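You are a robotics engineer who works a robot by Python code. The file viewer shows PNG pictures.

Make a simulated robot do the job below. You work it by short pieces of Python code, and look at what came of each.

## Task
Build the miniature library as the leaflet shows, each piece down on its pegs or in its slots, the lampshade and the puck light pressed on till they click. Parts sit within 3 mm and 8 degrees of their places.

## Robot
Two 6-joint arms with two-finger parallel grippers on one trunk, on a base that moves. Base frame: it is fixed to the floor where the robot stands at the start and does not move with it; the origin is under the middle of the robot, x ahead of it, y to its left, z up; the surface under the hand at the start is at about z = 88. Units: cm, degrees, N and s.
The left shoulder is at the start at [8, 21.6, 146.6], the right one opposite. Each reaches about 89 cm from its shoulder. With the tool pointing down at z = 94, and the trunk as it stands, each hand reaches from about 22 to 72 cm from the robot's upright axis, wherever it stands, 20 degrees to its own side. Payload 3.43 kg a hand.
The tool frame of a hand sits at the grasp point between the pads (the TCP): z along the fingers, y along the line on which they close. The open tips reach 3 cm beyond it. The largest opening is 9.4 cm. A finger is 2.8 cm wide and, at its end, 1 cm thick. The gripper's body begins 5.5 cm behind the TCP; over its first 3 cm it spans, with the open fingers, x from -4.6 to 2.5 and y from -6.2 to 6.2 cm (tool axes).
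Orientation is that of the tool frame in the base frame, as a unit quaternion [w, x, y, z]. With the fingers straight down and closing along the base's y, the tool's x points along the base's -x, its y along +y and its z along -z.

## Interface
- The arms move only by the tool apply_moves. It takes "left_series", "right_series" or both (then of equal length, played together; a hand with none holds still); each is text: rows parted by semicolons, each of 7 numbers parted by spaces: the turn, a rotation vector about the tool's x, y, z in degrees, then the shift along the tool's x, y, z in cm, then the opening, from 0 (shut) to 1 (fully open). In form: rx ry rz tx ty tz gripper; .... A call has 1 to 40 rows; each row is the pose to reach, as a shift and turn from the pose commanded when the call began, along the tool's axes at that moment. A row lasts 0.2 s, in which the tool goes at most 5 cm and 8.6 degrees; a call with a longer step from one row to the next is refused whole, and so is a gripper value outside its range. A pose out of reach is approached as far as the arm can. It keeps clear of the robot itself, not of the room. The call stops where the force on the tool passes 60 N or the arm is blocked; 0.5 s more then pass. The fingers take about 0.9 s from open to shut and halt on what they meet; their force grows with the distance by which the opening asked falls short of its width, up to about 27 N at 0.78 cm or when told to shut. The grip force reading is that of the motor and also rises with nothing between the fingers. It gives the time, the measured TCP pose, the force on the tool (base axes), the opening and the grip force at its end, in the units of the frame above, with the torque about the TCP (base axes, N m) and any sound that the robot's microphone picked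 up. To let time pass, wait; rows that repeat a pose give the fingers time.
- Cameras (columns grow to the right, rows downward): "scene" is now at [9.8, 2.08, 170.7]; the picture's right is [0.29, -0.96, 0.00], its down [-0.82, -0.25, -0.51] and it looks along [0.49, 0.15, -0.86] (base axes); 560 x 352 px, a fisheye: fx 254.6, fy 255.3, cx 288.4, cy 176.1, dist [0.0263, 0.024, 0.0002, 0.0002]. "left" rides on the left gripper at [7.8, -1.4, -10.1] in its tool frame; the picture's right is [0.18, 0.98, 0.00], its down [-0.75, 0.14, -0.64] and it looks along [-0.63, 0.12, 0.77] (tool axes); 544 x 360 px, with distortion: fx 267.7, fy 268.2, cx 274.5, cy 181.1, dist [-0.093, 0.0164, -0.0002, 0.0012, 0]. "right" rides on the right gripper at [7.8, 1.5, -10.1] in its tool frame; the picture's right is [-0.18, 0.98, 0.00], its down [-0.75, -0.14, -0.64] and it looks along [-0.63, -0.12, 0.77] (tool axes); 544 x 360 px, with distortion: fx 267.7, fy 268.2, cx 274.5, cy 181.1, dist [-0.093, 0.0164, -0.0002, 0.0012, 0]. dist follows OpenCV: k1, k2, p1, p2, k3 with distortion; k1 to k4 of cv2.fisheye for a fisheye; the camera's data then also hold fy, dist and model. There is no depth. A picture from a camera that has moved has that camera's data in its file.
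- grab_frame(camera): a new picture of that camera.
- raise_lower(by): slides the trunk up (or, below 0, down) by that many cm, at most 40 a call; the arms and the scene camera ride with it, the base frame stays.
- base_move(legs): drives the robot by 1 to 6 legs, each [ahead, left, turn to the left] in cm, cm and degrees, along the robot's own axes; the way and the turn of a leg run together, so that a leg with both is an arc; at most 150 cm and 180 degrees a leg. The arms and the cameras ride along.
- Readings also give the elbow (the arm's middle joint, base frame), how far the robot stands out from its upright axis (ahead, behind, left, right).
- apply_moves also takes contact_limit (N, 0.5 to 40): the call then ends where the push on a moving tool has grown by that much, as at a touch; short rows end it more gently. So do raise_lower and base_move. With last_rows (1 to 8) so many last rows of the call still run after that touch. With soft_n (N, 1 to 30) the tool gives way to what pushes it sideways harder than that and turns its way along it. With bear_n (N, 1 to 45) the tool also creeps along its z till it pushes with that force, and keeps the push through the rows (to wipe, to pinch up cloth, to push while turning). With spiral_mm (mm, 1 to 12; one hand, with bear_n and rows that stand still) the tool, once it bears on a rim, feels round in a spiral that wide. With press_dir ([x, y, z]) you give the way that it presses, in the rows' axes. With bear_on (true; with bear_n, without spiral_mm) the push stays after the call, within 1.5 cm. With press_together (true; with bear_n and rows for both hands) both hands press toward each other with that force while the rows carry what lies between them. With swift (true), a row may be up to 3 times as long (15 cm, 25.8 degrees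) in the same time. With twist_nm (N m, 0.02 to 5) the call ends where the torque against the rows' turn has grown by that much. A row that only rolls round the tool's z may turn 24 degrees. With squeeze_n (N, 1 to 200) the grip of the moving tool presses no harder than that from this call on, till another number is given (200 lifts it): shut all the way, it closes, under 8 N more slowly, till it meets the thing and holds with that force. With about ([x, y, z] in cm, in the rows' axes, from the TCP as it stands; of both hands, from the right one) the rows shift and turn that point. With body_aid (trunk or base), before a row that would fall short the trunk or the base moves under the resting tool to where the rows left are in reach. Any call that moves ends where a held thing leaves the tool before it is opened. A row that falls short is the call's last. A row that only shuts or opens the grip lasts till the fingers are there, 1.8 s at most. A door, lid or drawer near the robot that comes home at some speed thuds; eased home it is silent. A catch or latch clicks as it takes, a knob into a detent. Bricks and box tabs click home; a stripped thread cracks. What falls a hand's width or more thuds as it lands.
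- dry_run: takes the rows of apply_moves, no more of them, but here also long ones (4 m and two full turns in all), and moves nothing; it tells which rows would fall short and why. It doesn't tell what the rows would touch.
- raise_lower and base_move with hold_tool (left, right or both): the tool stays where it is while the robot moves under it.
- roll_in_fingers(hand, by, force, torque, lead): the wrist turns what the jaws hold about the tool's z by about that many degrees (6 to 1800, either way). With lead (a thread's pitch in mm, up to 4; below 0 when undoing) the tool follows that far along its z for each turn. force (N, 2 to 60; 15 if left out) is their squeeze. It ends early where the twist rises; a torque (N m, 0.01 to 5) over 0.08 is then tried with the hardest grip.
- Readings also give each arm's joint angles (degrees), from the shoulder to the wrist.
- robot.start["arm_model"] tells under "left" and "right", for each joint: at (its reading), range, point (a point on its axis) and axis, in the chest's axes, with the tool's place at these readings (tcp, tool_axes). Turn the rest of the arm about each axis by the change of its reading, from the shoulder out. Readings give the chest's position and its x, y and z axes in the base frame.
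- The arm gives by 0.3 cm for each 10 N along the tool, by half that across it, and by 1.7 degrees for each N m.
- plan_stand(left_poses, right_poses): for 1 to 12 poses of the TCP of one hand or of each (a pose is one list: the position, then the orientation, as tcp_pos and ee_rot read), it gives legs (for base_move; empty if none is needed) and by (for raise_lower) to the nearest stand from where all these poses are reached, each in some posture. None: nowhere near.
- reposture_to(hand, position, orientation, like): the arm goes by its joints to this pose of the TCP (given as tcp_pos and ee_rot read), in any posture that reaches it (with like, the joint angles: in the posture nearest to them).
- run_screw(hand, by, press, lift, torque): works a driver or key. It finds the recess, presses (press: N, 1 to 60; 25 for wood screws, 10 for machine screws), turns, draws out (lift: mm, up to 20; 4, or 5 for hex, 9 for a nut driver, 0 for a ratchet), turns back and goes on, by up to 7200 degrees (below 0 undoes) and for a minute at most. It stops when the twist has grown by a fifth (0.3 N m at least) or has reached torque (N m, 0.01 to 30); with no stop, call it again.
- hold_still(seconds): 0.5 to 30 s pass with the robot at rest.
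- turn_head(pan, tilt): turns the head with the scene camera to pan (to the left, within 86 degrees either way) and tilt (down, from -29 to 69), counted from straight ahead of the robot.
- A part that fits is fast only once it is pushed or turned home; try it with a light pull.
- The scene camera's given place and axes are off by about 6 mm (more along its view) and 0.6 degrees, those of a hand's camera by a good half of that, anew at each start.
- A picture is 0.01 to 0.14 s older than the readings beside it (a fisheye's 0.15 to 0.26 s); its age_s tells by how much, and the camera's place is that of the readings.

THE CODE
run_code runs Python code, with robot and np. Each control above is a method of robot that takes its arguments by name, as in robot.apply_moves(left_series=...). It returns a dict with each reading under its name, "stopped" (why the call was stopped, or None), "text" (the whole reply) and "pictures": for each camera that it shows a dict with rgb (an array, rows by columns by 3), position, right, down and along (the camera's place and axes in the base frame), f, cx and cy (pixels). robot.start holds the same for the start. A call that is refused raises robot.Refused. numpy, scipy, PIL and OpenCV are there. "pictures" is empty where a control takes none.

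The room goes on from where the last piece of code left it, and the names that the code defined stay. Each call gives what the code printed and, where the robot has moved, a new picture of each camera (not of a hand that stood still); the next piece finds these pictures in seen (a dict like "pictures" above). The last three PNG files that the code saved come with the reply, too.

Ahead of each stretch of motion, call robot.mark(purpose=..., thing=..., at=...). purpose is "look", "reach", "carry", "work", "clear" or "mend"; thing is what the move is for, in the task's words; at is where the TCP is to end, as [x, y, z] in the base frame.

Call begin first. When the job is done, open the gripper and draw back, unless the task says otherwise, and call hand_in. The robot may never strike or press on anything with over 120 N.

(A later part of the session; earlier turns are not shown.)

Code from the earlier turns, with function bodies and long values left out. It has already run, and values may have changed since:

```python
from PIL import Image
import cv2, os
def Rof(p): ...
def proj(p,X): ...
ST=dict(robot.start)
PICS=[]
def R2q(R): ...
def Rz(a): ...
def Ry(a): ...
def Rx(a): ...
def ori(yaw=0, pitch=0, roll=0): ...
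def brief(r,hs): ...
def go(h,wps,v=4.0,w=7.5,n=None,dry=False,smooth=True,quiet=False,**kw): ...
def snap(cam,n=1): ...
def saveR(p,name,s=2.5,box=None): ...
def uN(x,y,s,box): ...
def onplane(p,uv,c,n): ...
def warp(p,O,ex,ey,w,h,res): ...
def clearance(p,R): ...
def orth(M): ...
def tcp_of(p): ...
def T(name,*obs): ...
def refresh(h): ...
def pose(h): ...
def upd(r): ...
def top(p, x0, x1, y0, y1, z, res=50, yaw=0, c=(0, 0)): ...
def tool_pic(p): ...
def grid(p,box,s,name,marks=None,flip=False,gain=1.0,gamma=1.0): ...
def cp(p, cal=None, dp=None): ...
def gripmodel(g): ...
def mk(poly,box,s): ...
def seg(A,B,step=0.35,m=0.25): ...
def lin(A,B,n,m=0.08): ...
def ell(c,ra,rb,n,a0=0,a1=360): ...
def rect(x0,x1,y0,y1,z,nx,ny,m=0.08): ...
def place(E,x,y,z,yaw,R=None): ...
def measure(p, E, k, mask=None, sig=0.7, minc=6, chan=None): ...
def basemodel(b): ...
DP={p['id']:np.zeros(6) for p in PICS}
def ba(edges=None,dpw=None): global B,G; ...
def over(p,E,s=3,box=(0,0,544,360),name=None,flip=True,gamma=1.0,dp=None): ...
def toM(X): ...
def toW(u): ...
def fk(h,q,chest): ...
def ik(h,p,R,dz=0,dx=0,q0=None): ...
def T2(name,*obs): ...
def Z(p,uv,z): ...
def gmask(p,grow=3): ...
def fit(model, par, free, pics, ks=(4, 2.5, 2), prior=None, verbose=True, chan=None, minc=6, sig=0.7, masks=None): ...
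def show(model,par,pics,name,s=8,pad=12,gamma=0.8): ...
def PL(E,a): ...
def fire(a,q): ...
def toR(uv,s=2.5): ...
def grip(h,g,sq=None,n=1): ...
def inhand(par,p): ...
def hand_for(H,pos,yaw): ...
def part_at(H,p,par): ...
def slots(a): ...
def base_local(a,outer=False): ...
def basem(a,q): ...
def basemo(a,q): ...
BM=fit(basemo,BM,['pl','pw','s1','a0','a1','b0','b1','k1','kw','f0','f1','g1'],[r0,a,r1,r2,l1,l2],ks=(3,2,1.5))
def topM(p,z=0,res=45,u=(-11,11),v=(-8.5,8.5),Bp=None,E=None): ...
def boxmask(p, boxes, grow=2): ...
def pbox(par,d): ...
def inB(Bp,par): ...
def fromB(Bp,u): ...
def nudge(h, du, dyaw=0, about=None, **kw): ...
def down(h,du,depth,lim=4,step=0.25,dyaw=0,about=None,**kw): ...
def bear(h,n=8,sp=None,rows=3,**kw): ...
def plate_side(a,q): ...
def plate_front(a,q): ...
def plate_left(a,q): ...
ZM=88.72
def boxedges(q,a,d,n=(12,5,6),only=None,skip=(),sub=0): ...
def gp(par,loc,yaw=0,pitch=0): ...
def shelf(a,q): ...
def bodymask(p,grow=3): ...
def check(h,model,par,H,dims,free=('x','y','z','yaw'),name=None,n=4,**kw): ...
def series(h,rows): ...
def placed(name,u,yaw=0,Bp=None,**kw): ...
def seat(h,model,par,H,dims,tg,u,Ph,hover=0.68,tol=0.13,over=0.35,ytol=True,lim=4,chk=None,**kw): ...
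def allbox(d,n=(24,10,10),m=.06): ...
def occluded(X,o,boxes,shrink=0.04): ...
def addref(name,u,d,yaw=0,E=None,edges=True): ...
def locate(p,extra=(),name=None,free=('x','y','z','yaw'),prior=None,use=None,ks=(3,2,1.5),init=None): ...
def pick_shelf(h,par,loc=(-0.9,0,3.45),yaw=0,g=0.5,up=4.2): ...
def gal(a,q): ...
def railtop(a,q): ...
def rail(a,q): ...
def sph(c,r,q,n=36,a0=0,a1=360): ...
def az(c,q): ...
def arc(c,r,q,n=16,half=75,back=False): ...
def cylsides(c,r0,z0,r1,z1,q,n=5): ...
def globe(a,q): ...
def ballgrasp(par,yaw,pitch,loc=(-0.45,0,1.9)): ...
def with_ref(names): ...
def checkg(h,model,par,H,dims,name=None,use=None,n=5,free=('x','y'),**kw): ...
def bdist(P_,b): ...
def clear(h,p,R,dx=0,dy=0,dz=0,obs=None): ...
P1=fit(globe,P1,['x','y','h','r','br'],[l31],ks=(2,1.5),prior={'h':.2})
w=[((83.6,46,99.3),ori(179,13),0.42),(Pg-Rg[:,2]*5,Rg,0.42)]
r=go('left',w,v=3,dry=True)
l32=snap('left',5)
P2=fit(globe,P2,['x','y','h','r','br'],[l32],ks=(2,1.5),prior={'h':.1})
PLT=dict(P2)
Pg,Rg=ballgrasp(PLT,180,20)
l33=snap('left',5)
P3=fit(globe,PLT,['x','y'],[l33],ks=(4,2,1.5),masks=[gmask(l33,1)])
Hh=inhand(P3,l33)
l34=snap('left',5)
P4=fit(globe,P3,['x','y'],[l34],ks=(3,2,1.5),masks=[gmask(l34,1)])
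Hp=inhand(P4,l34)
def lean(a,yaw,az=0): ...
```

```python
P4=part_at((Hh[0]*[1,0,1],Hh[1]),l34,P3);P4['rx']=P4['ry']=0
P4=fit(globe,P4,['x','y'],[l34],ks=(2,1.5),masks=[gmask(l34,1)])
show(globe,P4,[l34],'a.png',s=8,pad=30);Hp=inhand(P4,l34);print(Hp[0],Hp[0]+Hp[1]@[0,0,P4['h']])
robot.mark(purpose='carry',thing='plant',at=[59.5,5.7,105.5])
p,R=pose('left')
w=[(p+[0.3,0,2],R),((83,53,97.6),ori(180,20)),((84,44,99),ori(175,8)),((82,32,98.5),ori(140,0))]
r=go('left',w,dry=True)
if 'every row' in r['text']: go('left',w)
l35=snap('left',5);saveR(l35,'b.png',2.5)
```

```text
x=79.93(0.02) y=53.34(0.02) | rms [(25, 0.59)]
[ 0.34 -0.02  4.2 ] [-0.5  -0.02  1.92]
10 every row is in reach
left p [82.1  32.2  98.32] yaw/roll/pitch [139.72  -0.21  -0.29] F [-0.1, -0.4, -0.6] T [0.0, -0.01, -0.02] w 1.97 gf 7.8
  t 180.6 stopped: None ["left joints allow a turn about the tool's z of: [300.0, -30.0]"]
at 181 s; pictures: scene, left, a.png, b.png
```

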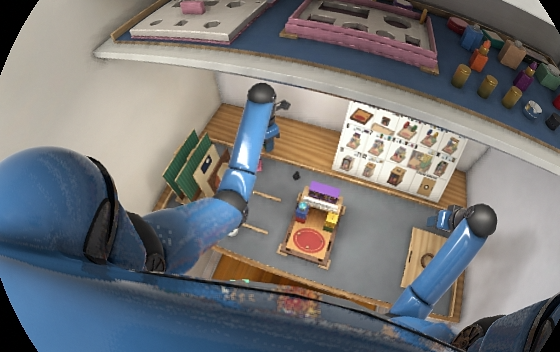

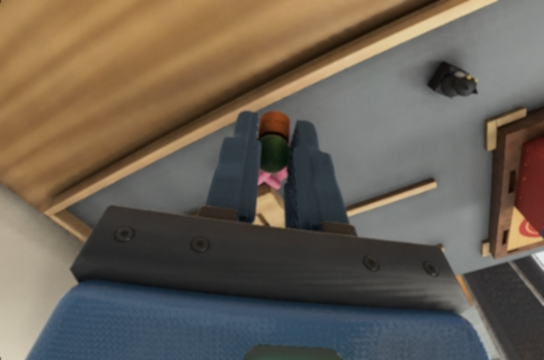

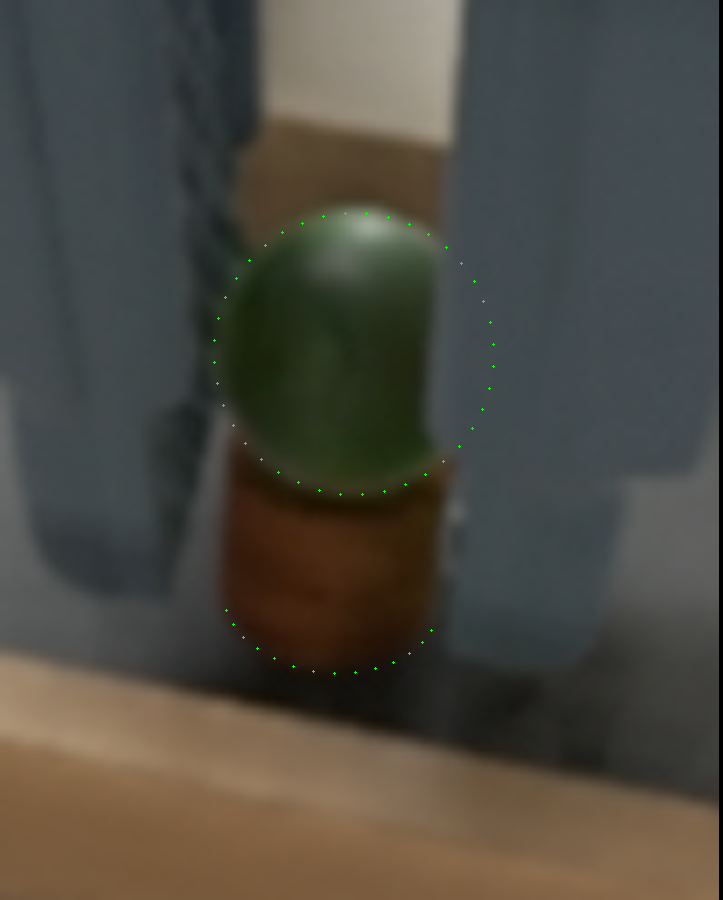

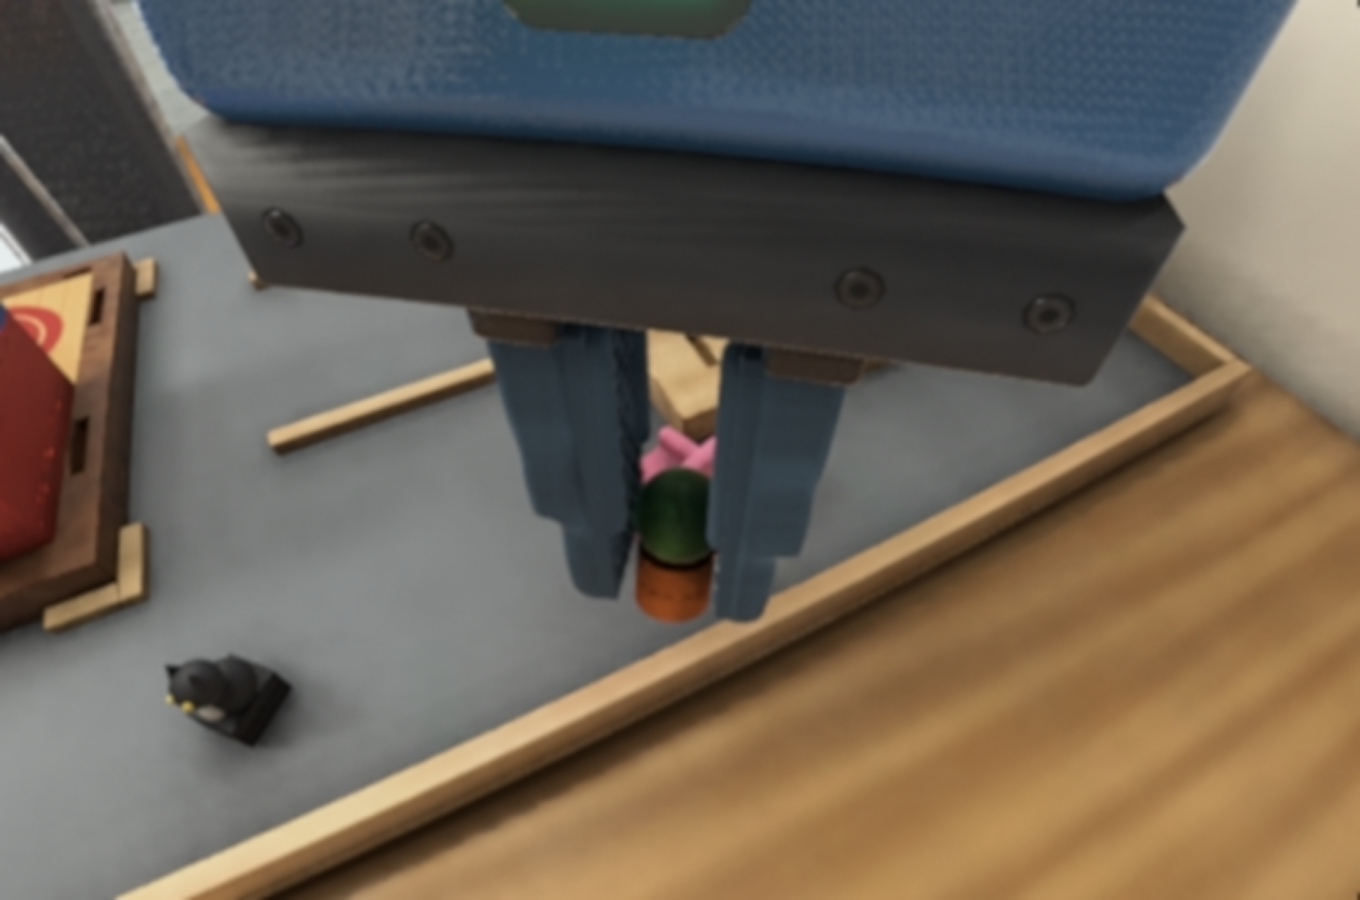

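```python
Hp=(np.array([0.34,-0.02,4.2]),ori(0,20).T)
PB=(-1.1,1.1,-1.1,1.1,0,3.5)
ph,Rh=hand_for(Hp,fromB(BM,(0.9,-4.48,8+2.0)),BM['yaw']);print(ph)
robot.mark(purpose='carry',thing='plant',at=ph.round(1).tolist())
r=upd(robot.raise_lower(by=10));brief(r,['left'])
w=[((72,24,108.5),lean(9,90)),((63,14,108.7),lean(15,38)),(ph+[-1,0.5,3],ori(3,20)),(ph,Rh)]
r=go('left',w,dry=True)
if 'every row' in r['text']:
    go('left',w)
    l36,Ph,Bp,u=checkg('left',globe,PLT,Hp,PB,name='a.png',use=['yel','grn','rail','gal'])
    show(globe,Ph,[l36],'b.png',s=8,pad=40)
```

```text
[ 60.04   5.61 104.62]
left p [ 82.1   32.13 108.45] yaw/roll/pitch [139.78  -0.12  -0.18] F [-1.3, 0.1, -0.6] T [0.0, -0.01, 0.01] w 1.97 gf 8.1
  t 182.4 stopped: None []
21 every row is in reach
left p [ 60.29   5.81 104.76] yaw/roll/pitch [-2.45 -0.15 20.2 ] F [0.0, -0.2, -0.2] T [0.01, 0.02, 0.0] w 1.97 gf 8.2
  t 187.2 stopped: None ["left joints allow a turn about the tool's z of: [210.0, -130.0]"]
x=61.46(0.02) y=5.77(0.02) | rms [(31, 0.56)]
x=60.46(0.01) y=10.20(0.01) z=90.63(0.01) yaw=-2.97(0.05) | rms [(333, 0.35)]
part in plate frame [ 1.22 -4.37 10.08  0.52] tilt -0.1 -0.2  by readings [ 1.19 -4.23 10.15  0.25] hand [0.31 0.03 4.21]
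x=60.44(0.02) y=10.19(0.01) z=90.66(0.03) | rms [(153, 0.41)]
  by ['yel', 'grn', 'rail', 'gal'] [ 1.24 -4.36 10.05  0.52]
at 187 s; pictures: scene, right, left, a.png, b.png
```

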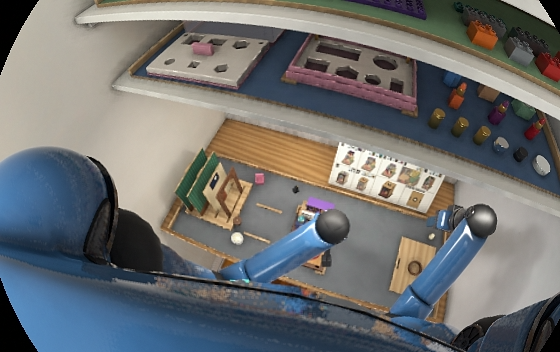

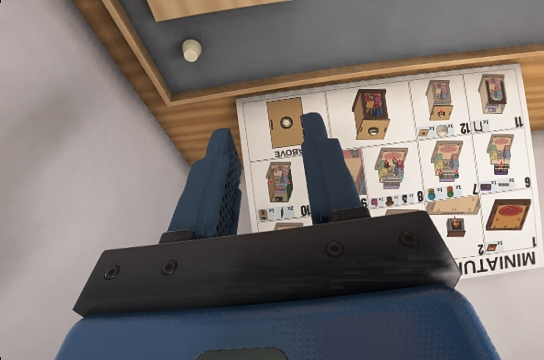

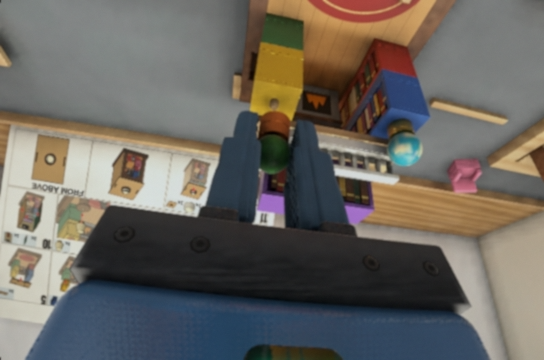

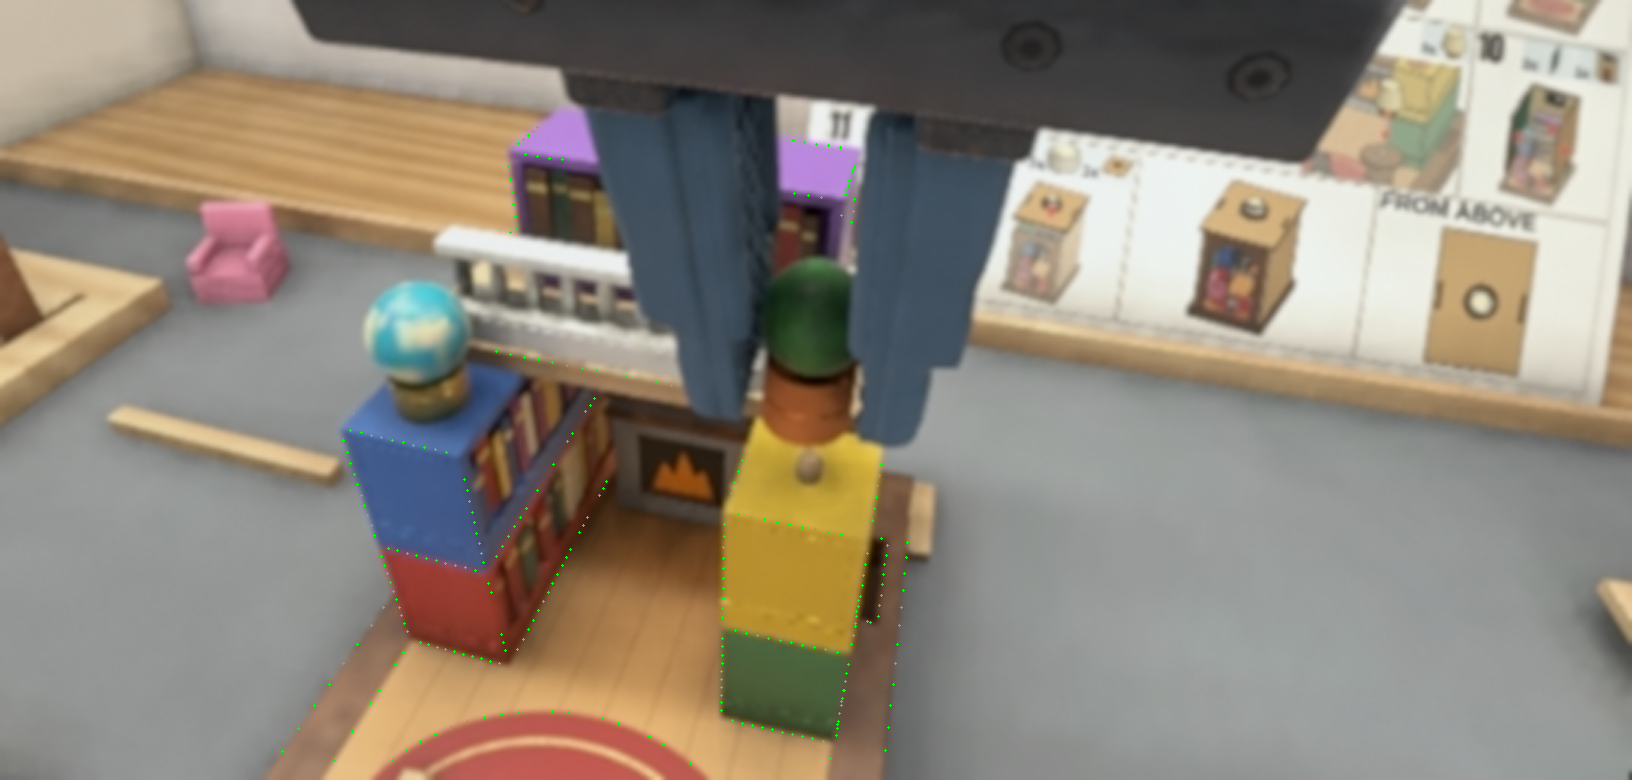

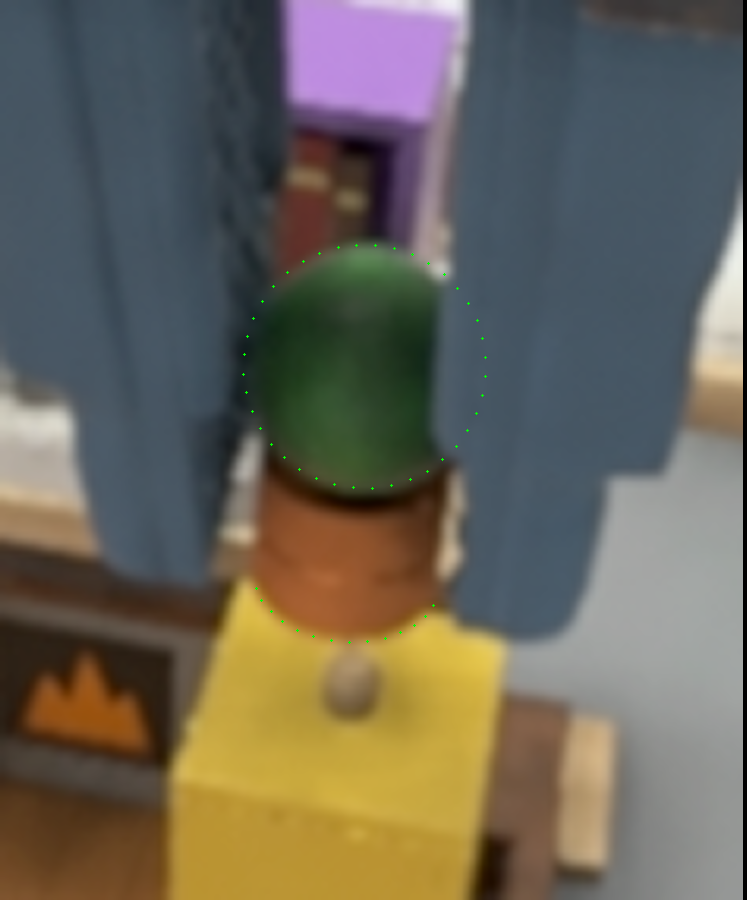

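```python
q=cp(l36);pg=np.vstack([ell(fromB(Bp,(1.6,-4.48,8.0)),.275,.275,12)[:,:3],ell(fromB(Bp,(1.6,-4.48,8.5)),.18,.18,8)[:,:3]])
grid(l36,(250,85,300,135),14,'c.png',proj(q,pg),True)
Hp=(np.array([0.325,0.0,4.205]),Hp[1])
robot.mark(purpose='carry',thing='plant',at=hand_for(Hp,fromB(BM,(1.6,-4.48,8)),BM['yaw'])[0].round(1).tolist())
l37,Ph,Bp,u=seat('left',globe,PLT,Hp,PB,[1.6,-4.48,8.0,0],u,Ph,ytol=False,lim=3,chk=checkg,use=['yel','grn','rail','gal'])
show(globe,Ph,[l37],'b.png',s=8,pad=40)
```

```text
left p [ 60.6    5.47 103.25] yaw/roll/pitch [-2.4  -0.22 20.15] F [1.1, -0.2, 0.1] T [-0.02, -0.01, 0.02] w 1.97 gf 8.1
  t 188.0 stopped: None ["left joints allow a turn about the tool's z of: [210.0, -130.0]"]
x=61.72(0.02) y=5.42(0.02) | rms [(26, 0.45)]
x=60.40(0.01) y=10.01(0.00) z=90.53(0.01) yaw=-2.86(0.04) | rms [(381, 0.34)]
part in plate frame [ 1.55 -4.52  8.66  0.46] tilt -0.2 -0.1  by readings [ 1.47 -4.58  8.63  0.3 ] hand [0.35 0.01 4.2 ]
x=60.36(0.02) y=10.01(0.00) z=90.58(0.03) | rms [(150, 0.3)]
  by ['yel', 'grn', 'rail', 'gal'] [ 1.58 -4.52  8.61  0.46]
left p [ 60.59   5.54 102.47] yaw/roll/pitch [-2.33 -0.29 20.2 ] F [0.1, -0.9, 1.6] T [0.01, -0.02, 0.0] w 1.97 gf 8.2
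  t 189.3 stopped: stopped in row 4 (left hand): the force on the tool changed by as much as was asked; the commanded pose now lies on the row's line, as far along as the tool got ["left joints allow a turn about the tool's z of: [210.0, -130.0]", "stopped in row 4 (left hand): the force on the tool changed by as much as was asked; the commanded pose now lies on the row's line, as far along as the tool got"]
x=61.76(0.02) y=5.45(0.02) | rms [(25, 0.68)]
x=60.43(0.01) y=10.03(0.00) z=90.39(0.01) yaw=-2.81(0.05) | rms [(357, 0.37)]
part in plate frame [ 1.55 -4.51  8.02  0.48] tilt -0.3 -0.2  by readings [ 1.51 -4.55  7.85  0.38] hand [ 0.3  -0.03  4.21]
x=60.40(0.02) y=10.04(0.01) z=90.44(0.03) | rms [(136, 0.36)]
  by ['yel', 'grn', 'rail', 'gal'] [ 1.58 -4.52  7.97  0.48]
at 189 s; pictures: scene, left, c.png, a.png, b.png
```

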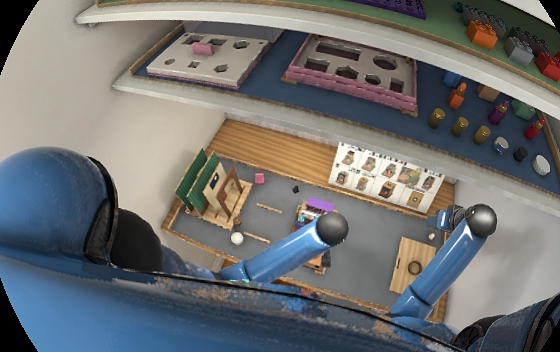

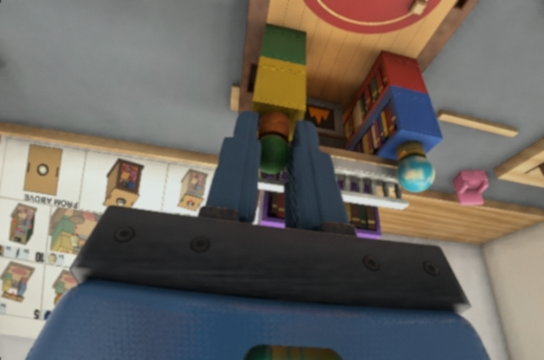

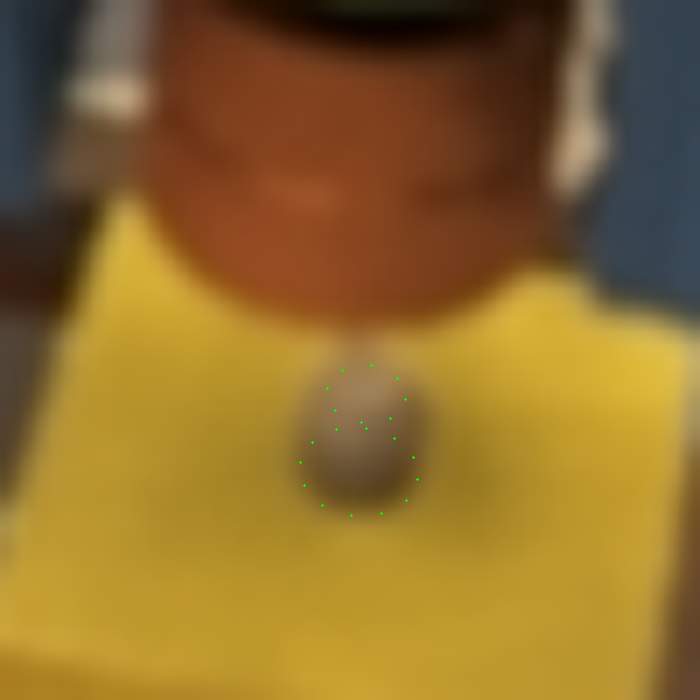

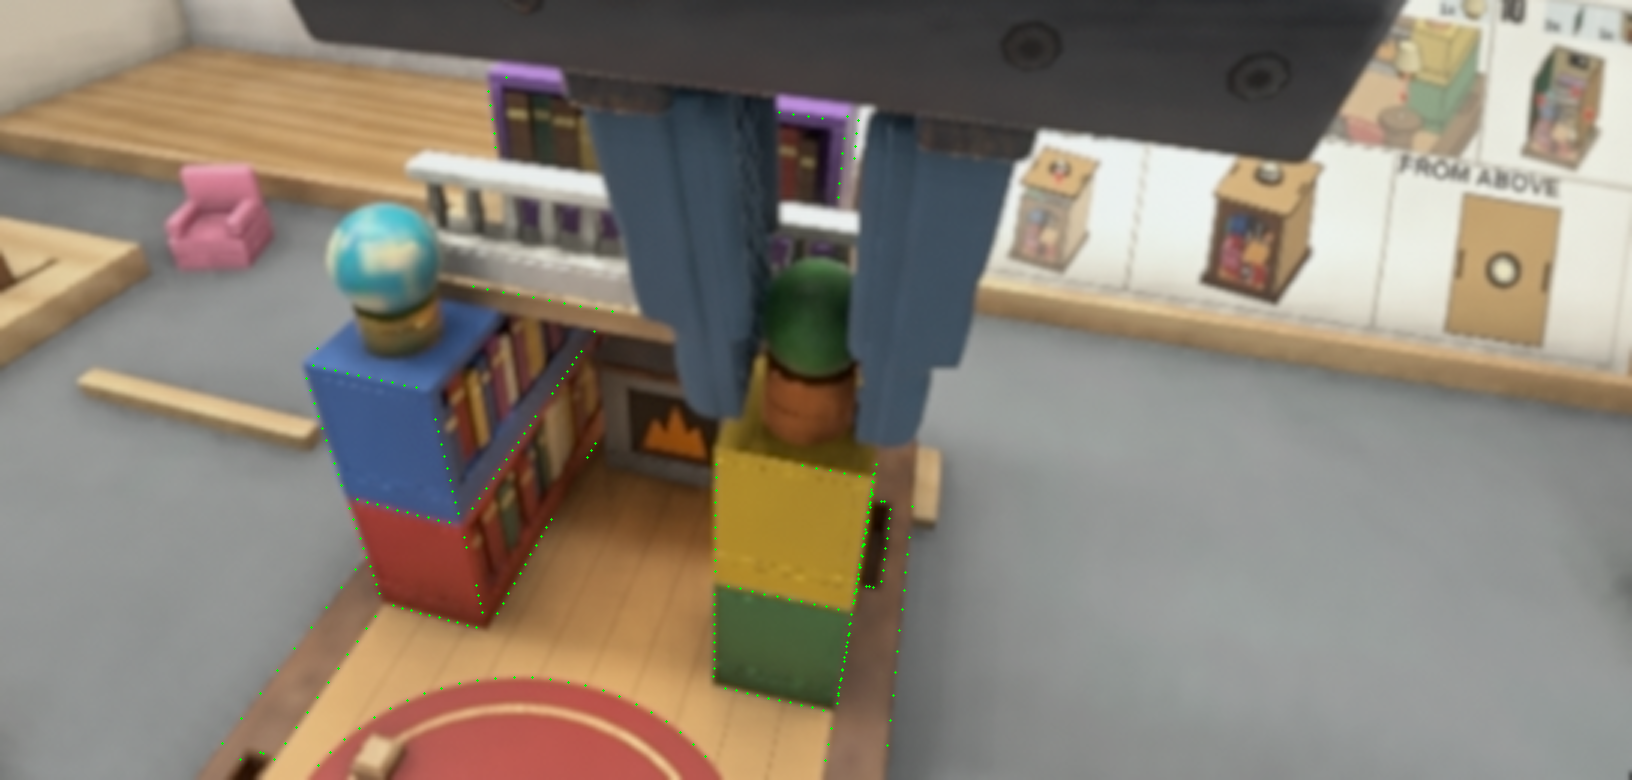

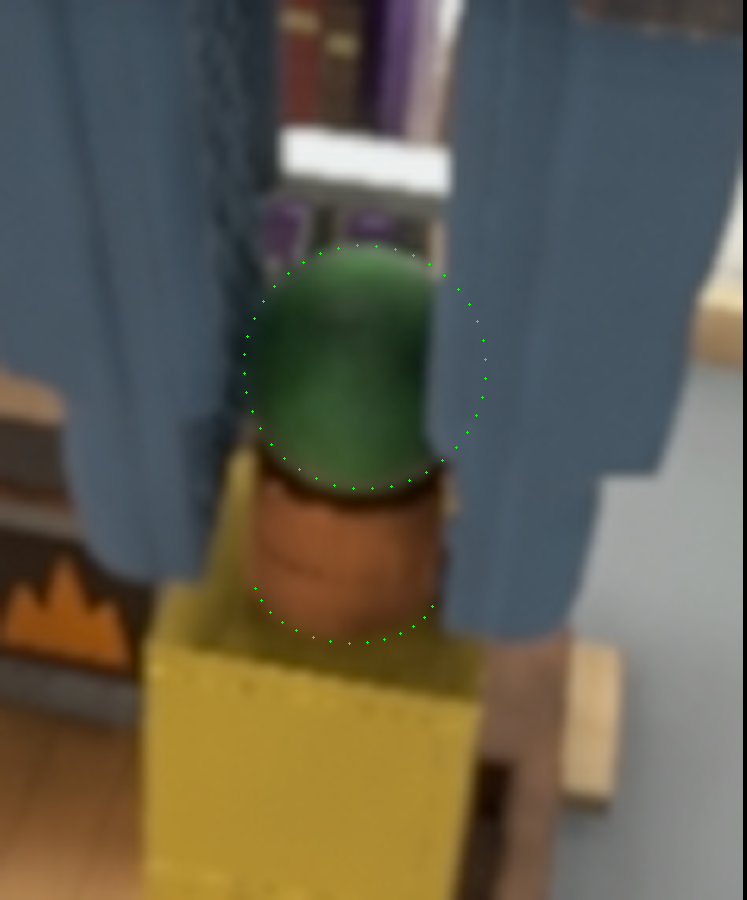

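```python
def crops(X,name,rad=3.2,n=8,size=380,cams=('left','right'),ids=None,gamma=0.8,minid=0):
    out=[]
    for p in PICS:
        if p['cam'] not in cams or p['id']<minid or (ids and p['id'] not in ids): continue
        q=cp(p,dp=DP.get(p['id']));c=(np.array(X)-q['position'])@Rof(q)
        if c[2]<3 or np.hypot(c[0],c[1])>1.3*c[2]: continue
        uv=proj(q,X)
        if not(8<uv[0]<536 and 8<uv[1]<352): continue
        if p['cam']!='scene' and gmask(p)[int(uv[1]),int(uv[0])] and not ids: continue
        out.append((np.linalg.norm(c),p,uv))
    out.sort(key=lambda t:t[0]);ims=[];seenpos=[]
    for d,p,uv in out:
        if any(np.linalg.norm(p['position']-s)<2.5 for s in seenpos) and not ids: continue
        seenpos.append(p['position']);r=int(np.ceil(rad/d*290))
        img=np.pad(p['rgb'],((200,200),(200,200),(0,0)))[int(uv[1])-r+200:int(uv[1])+r+200,int(uv[0])-r+200:int(uv[0])+r+200]
        img=(255*(img/255.)**gamma).astype(np.uint8)
        im=cv2.resize(img,(size,size),interpolation=cv2.INTER_CUBIC)[::-1,::-1].copy()
        cv2.putText(im,'%d %s d%.0f az%.0f'%(p['id'],p['cam'][0],d,az(X,p)),(4,18),0,.6,(255,255,0),2);ims.append(im)
        if len(ims)>=n: break
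    while len(ims)%4: ims.append(ims[0]*0)
    Image.fromarray(np.vstack([np.hstack(ims[i:i+4]) for i in range(0,len(ims),4)])).save(name)
crops((77.2,34.6,90.5),'a.png',n=12);crops((77.3,19.5,90.2),'b.png',rad=2.5,n=12,gamma=.6);crops((58.5,36.6,90.3),'c.png',rad=3.2,n=12)
```

```text
at 189 s; pictures: a.png, b.png, c.png
```

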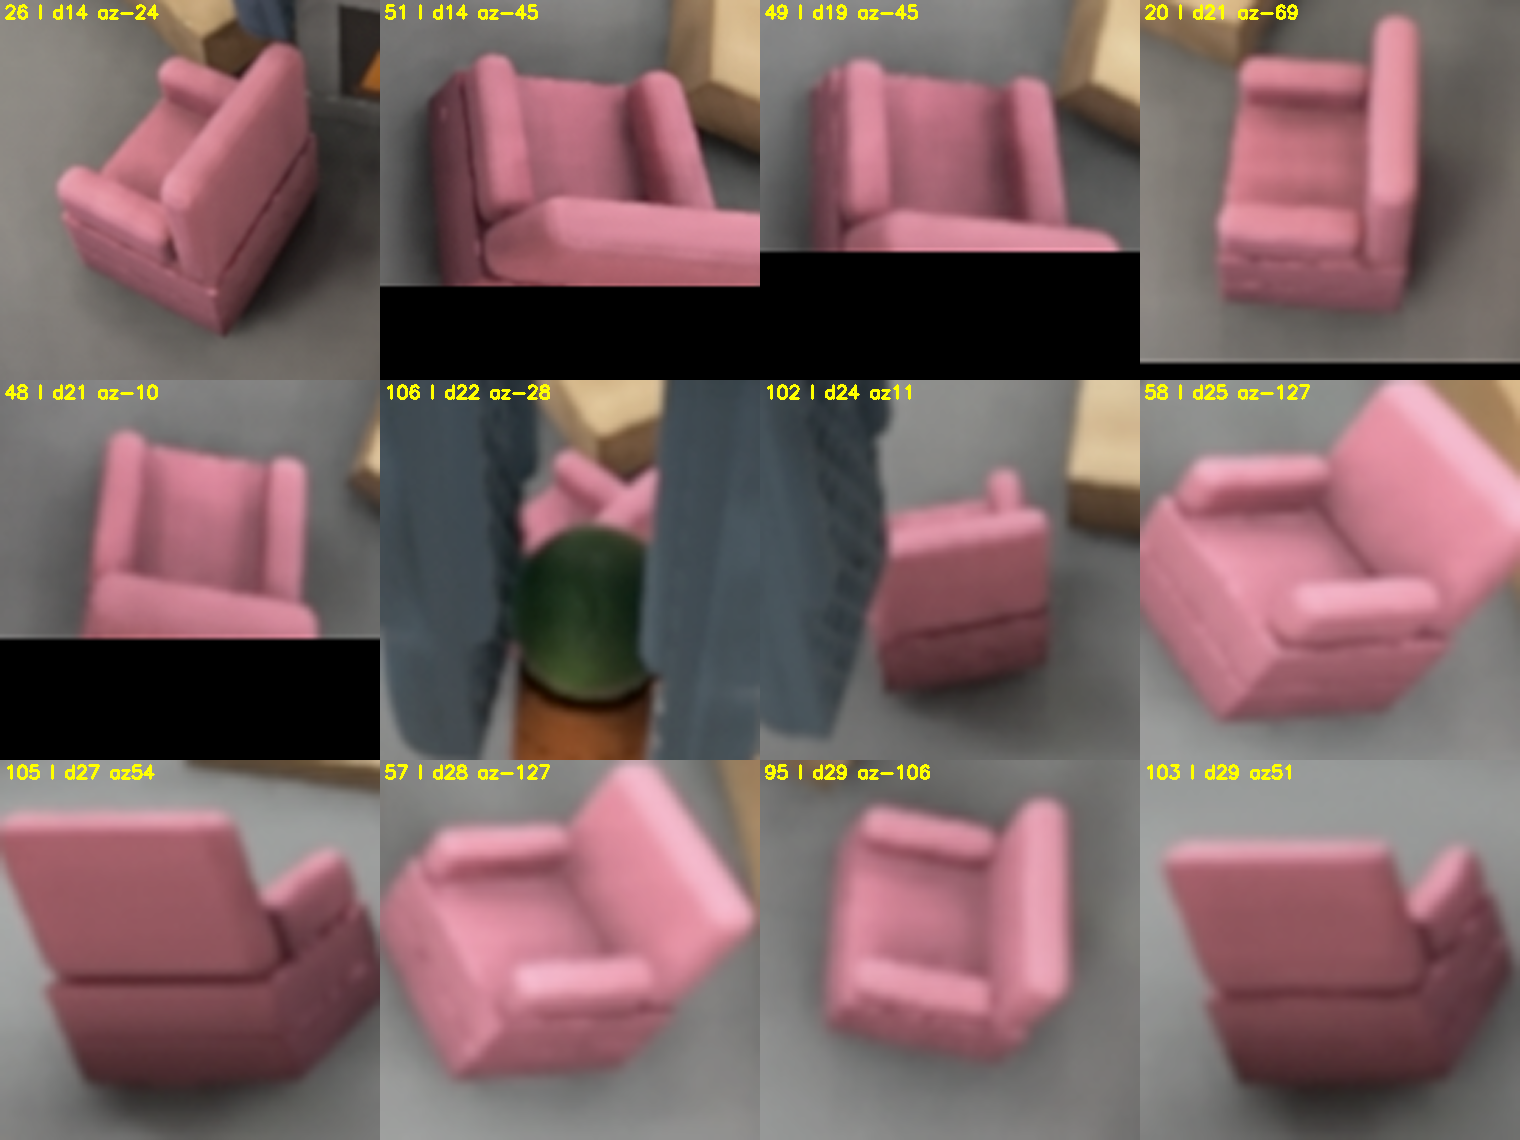

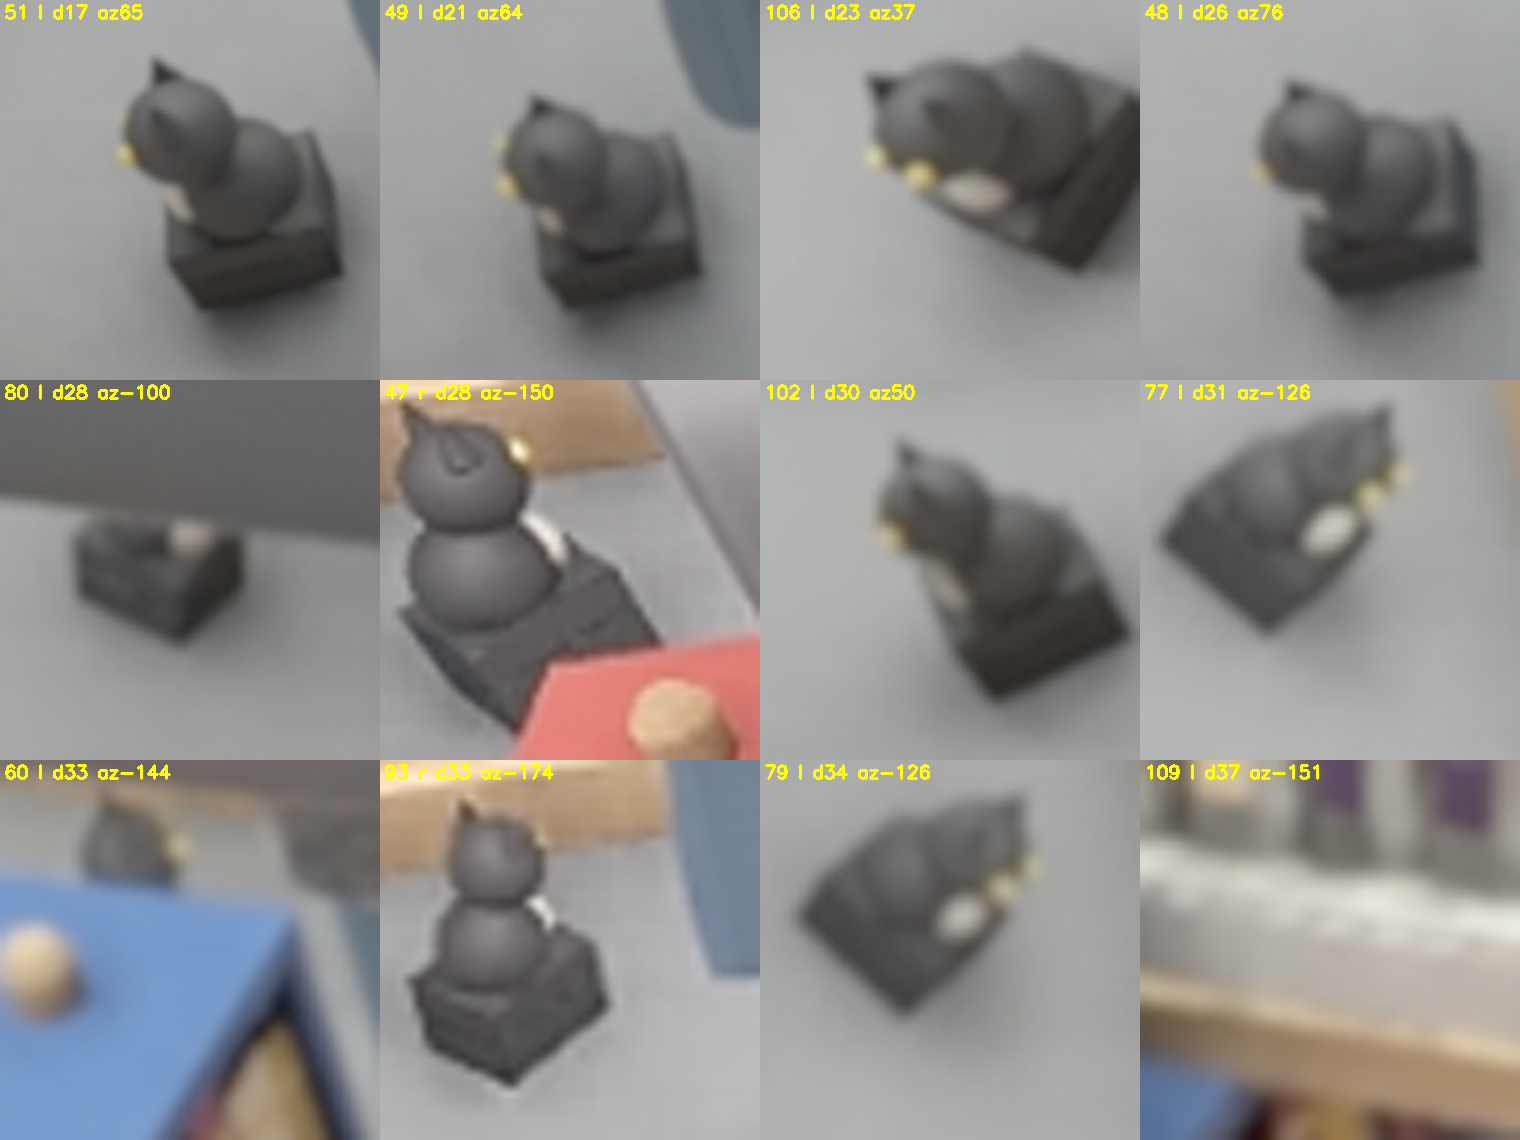

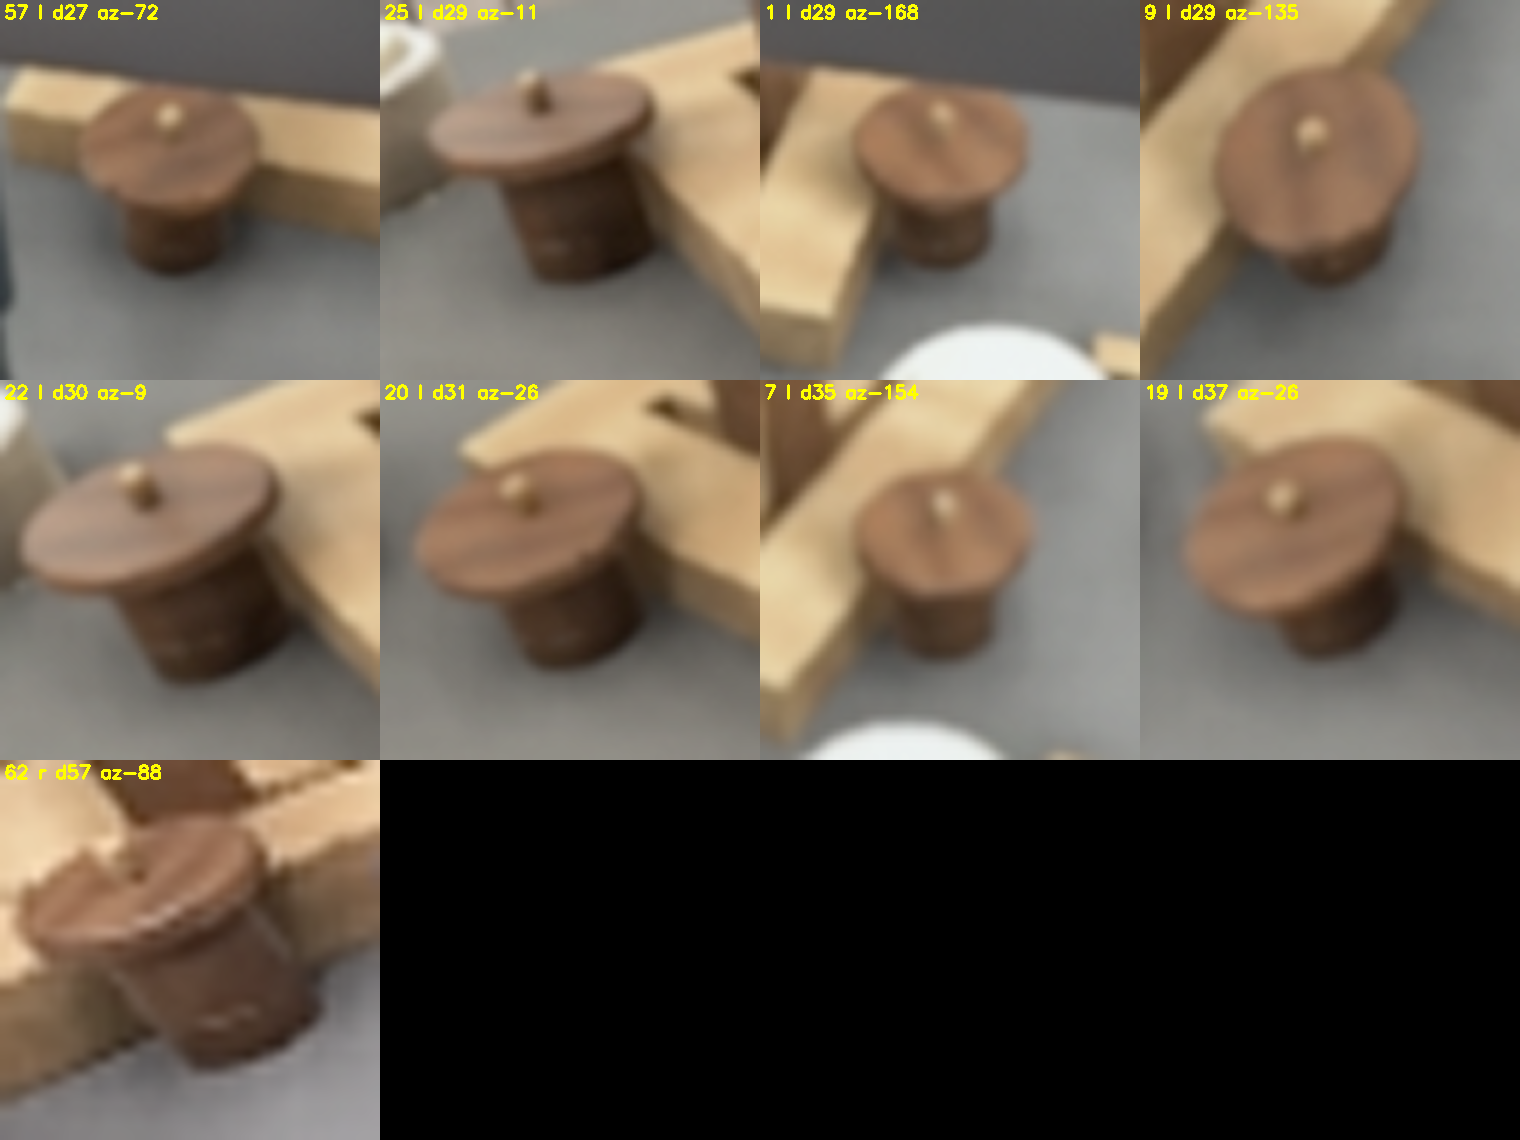

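```python
def chair(a,q):
    E=[boxedges(q,a,(-a['a'],a['a'],-a['b'],a['b'],0,a['hb']),n=(8,8,5),only=['y0z0','y1z0','x0z0','x1z0','x0y0','x0y1','x1y0','x1y1','x0z1'],sub=0)]
    return np.vstack(E)
def chairfull(a,q):
    return PL(np.vstack([allbox((-a['a'],a['a'],-a['b'],a['b'],0,a['hb']),(8,8,5)),allbox((a['a']-a['t'],a['a'],-a['b'],a['b'],a['hb'],a['H']),(3,8,6)),
        allbox((-a['a'],a['a']-a['t'],-a['b'],-a['b']+.5,a['hb'],a['ha']),(6,2,2)),allbox((-a['a'],a['a']-a['t'],a['b']-.5,a['b'],a['hb'],a['ha']),(6,2,2))]),a)
CH=dict(x=77.2,y=34.6,z=ZM,yaw=14,a=1.5,b=1.5,hb=1.6,t=.6,H=4.0,ha=2.6,tag='chair')
show(chairfull,CH,[PICS[i] for i in(26,20,58,105)],'a.png',s=8)
```

```text
at 189 s; pictures: a.png
```

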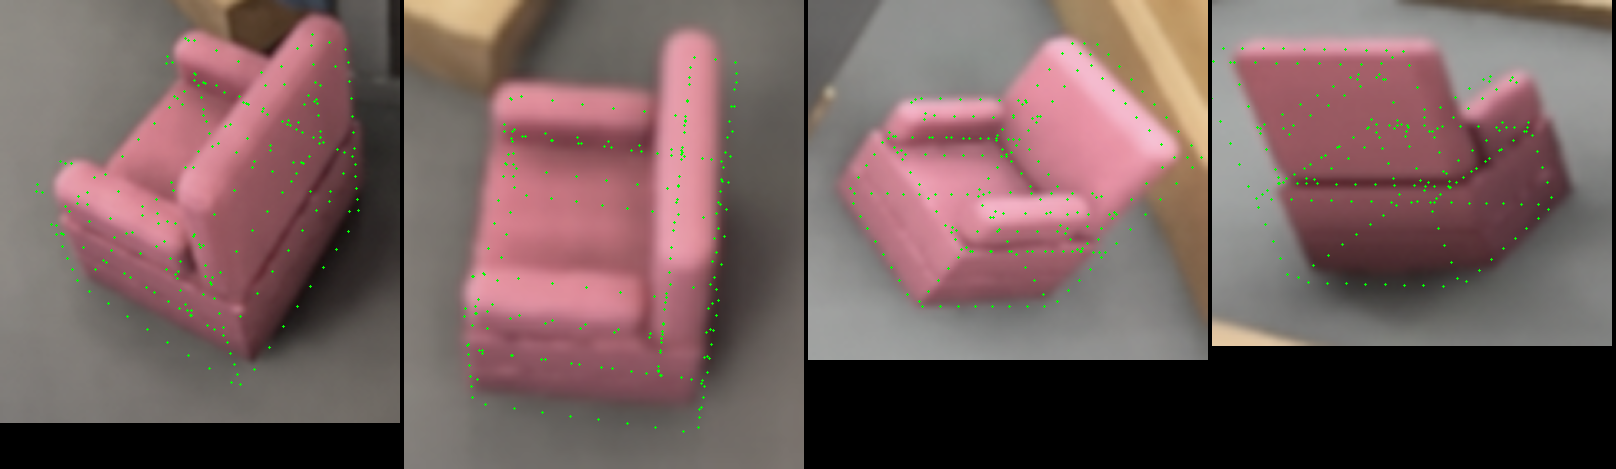

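```python
def multi(model):
    return lambda a,q: model(dict(a,x=a['x']+a.get('dx%d'%q['id'],0),y=a['y']+a.get('dy%d'%q['id'],0)),q)
def mfit(model,par,free,pics,ks=(4,2.5,1.5),prior=None,sd=.25,**kw):
    ex=[k%p['id'] for p in pics for k in('dx%d','dy%d')];par={**{k:0. for k in ex},**par}
    return fit(multi(model),par,list(free)+ex,pics,ks=ks,prior={**{k:sd for k in ex},**(prior or {})},**kw)
def capsil(A,B_,r,q,n=6,side=(1,),m=.15):
    # silhouette line(s) of a cylinder from A to B; side 1 = the upper one
    A=np.array(A,float);B_=np.array(B_,float);d=(B_-A)/np.linalg.norm(B_-A);v=(A+B_)/2-q['position'];nn=np.cross(d,v);nn/=np.linalg.norm(nn)
    if nn[2]<0: nn=-nn
    return np.vstack([lin(A+s*nn*r,B_+s*nn*r,n,m) for s in side])
def W(a,l): return np.array([a['x'],a['y'],a['z']])+Rz(a['yaw'])@Ry(a.get('ry',0))@Rx(a.get('rx',0))@np.array(l,float)
def chair(a,q):
    E=[boxedges(q,a,(-a['a'],a['a'],-a['b'],a['b'],0,a['hb']),n=(8,8,5),only=['y0z0','y1z0','x0z0','x1z0','x0y0','x0y1','x1y0','x1y1','x0z1'],sub=0)]
    r=a['t']/2
    E.append(capsil(W(a,(a['a']-r,-a['b']+r,a['H']-r)),W(a,(a['a']-r,a['b']-r,a['H']-r)),r,q,8,side=(1,-1) if q['id'] in(20,95) else (1,)))
    return np.vstack(E)
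ps=[PICS[i] for i in(26,20,58,105,95,102,103)]
CH=dict(x=77.2,y=34.7,z=ZM,yaw=14,a=1.4,b=1.5,hb=1.6,t=.6,H=4.1,ha=2.6,tag='chair')
C1=mfit(chair,CH,['yaw'],ps,ks=(5,4));C1=mfit(chair,C1,['x','y','yaw','a','b','hb','H','t'],ps,ks=(3,2,1.5),prior={'t':.1})
show(multi(chair),C1,ps[:4],'a.png',s=8);show(multi(chairfull),C1,ps[:4],'b.png',s=8)
# left camera housing, from the scene picture
p=PICS[94];l=PICS[95];t,R=l['tcp'],l['R'];c=l['position'];Rc=Rof(l)
pts=[c+Rc@[x,y,z] for x in(-2.1,2.1) for y in(-2.1,2.1) for z in(0.2,-2.3)]
grid(p,(235,85,300,150),12,'c.png',proj(cp(p),pts+[c]))
```

```text
yaw=18.05(0.71) dx26=-0.11(0.08) dy26=-0.03(0.25) dx20=-0.11(0.08) dy20=-0.03(0.25) dx58=-0.20(0.08) dy58=-0.05(0.26) dx105=0.32(0.09) dy105=0.05(0.26) dx95=-0.11(0.08) dy95=-0.03(0.25) dx102=-0.35(0.09) dy102=-0.05(0.26) dx103=0.41(0.09) dy103=0.05(0.26) | rms [(8, 0.13), (16, 1.05), (8, 0.04), (25, 2.04), (37, 0.57), (7, 0.1), (8, 0.02)]
x=76.46(0.94) y=34.23(2.93) yaw=18.16(0.51) a=2.30(0.10) b=1.62(0.05) hb=1.60(3.00) H=4.10(0.07) t=0.69(0.02) dx26=-0.09(0.12) dy26=-0.03(0.24) dx20=-0.15(0.12) dy20=-0.05(0.24) dx58=-0.22(0.19) dy58=-0.05(0.24) dx105=0.32(0.19) dy105=0.05(0.24) dx95=-0.10(0.13) dy95=-0.03(0.24) dx102=-0.34(0.12) dy102=-0.05(0.24) dx103=0.42(0.14) dy103=0.05(0.24) | rms [(8, 0.16), (16, 0.18), (8, 0.04), (21, 0.04), (33, 0.24), (5, 0.04), (8, 0.03)]
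at 189 s; pictures: a.png, b.png, c.png
```

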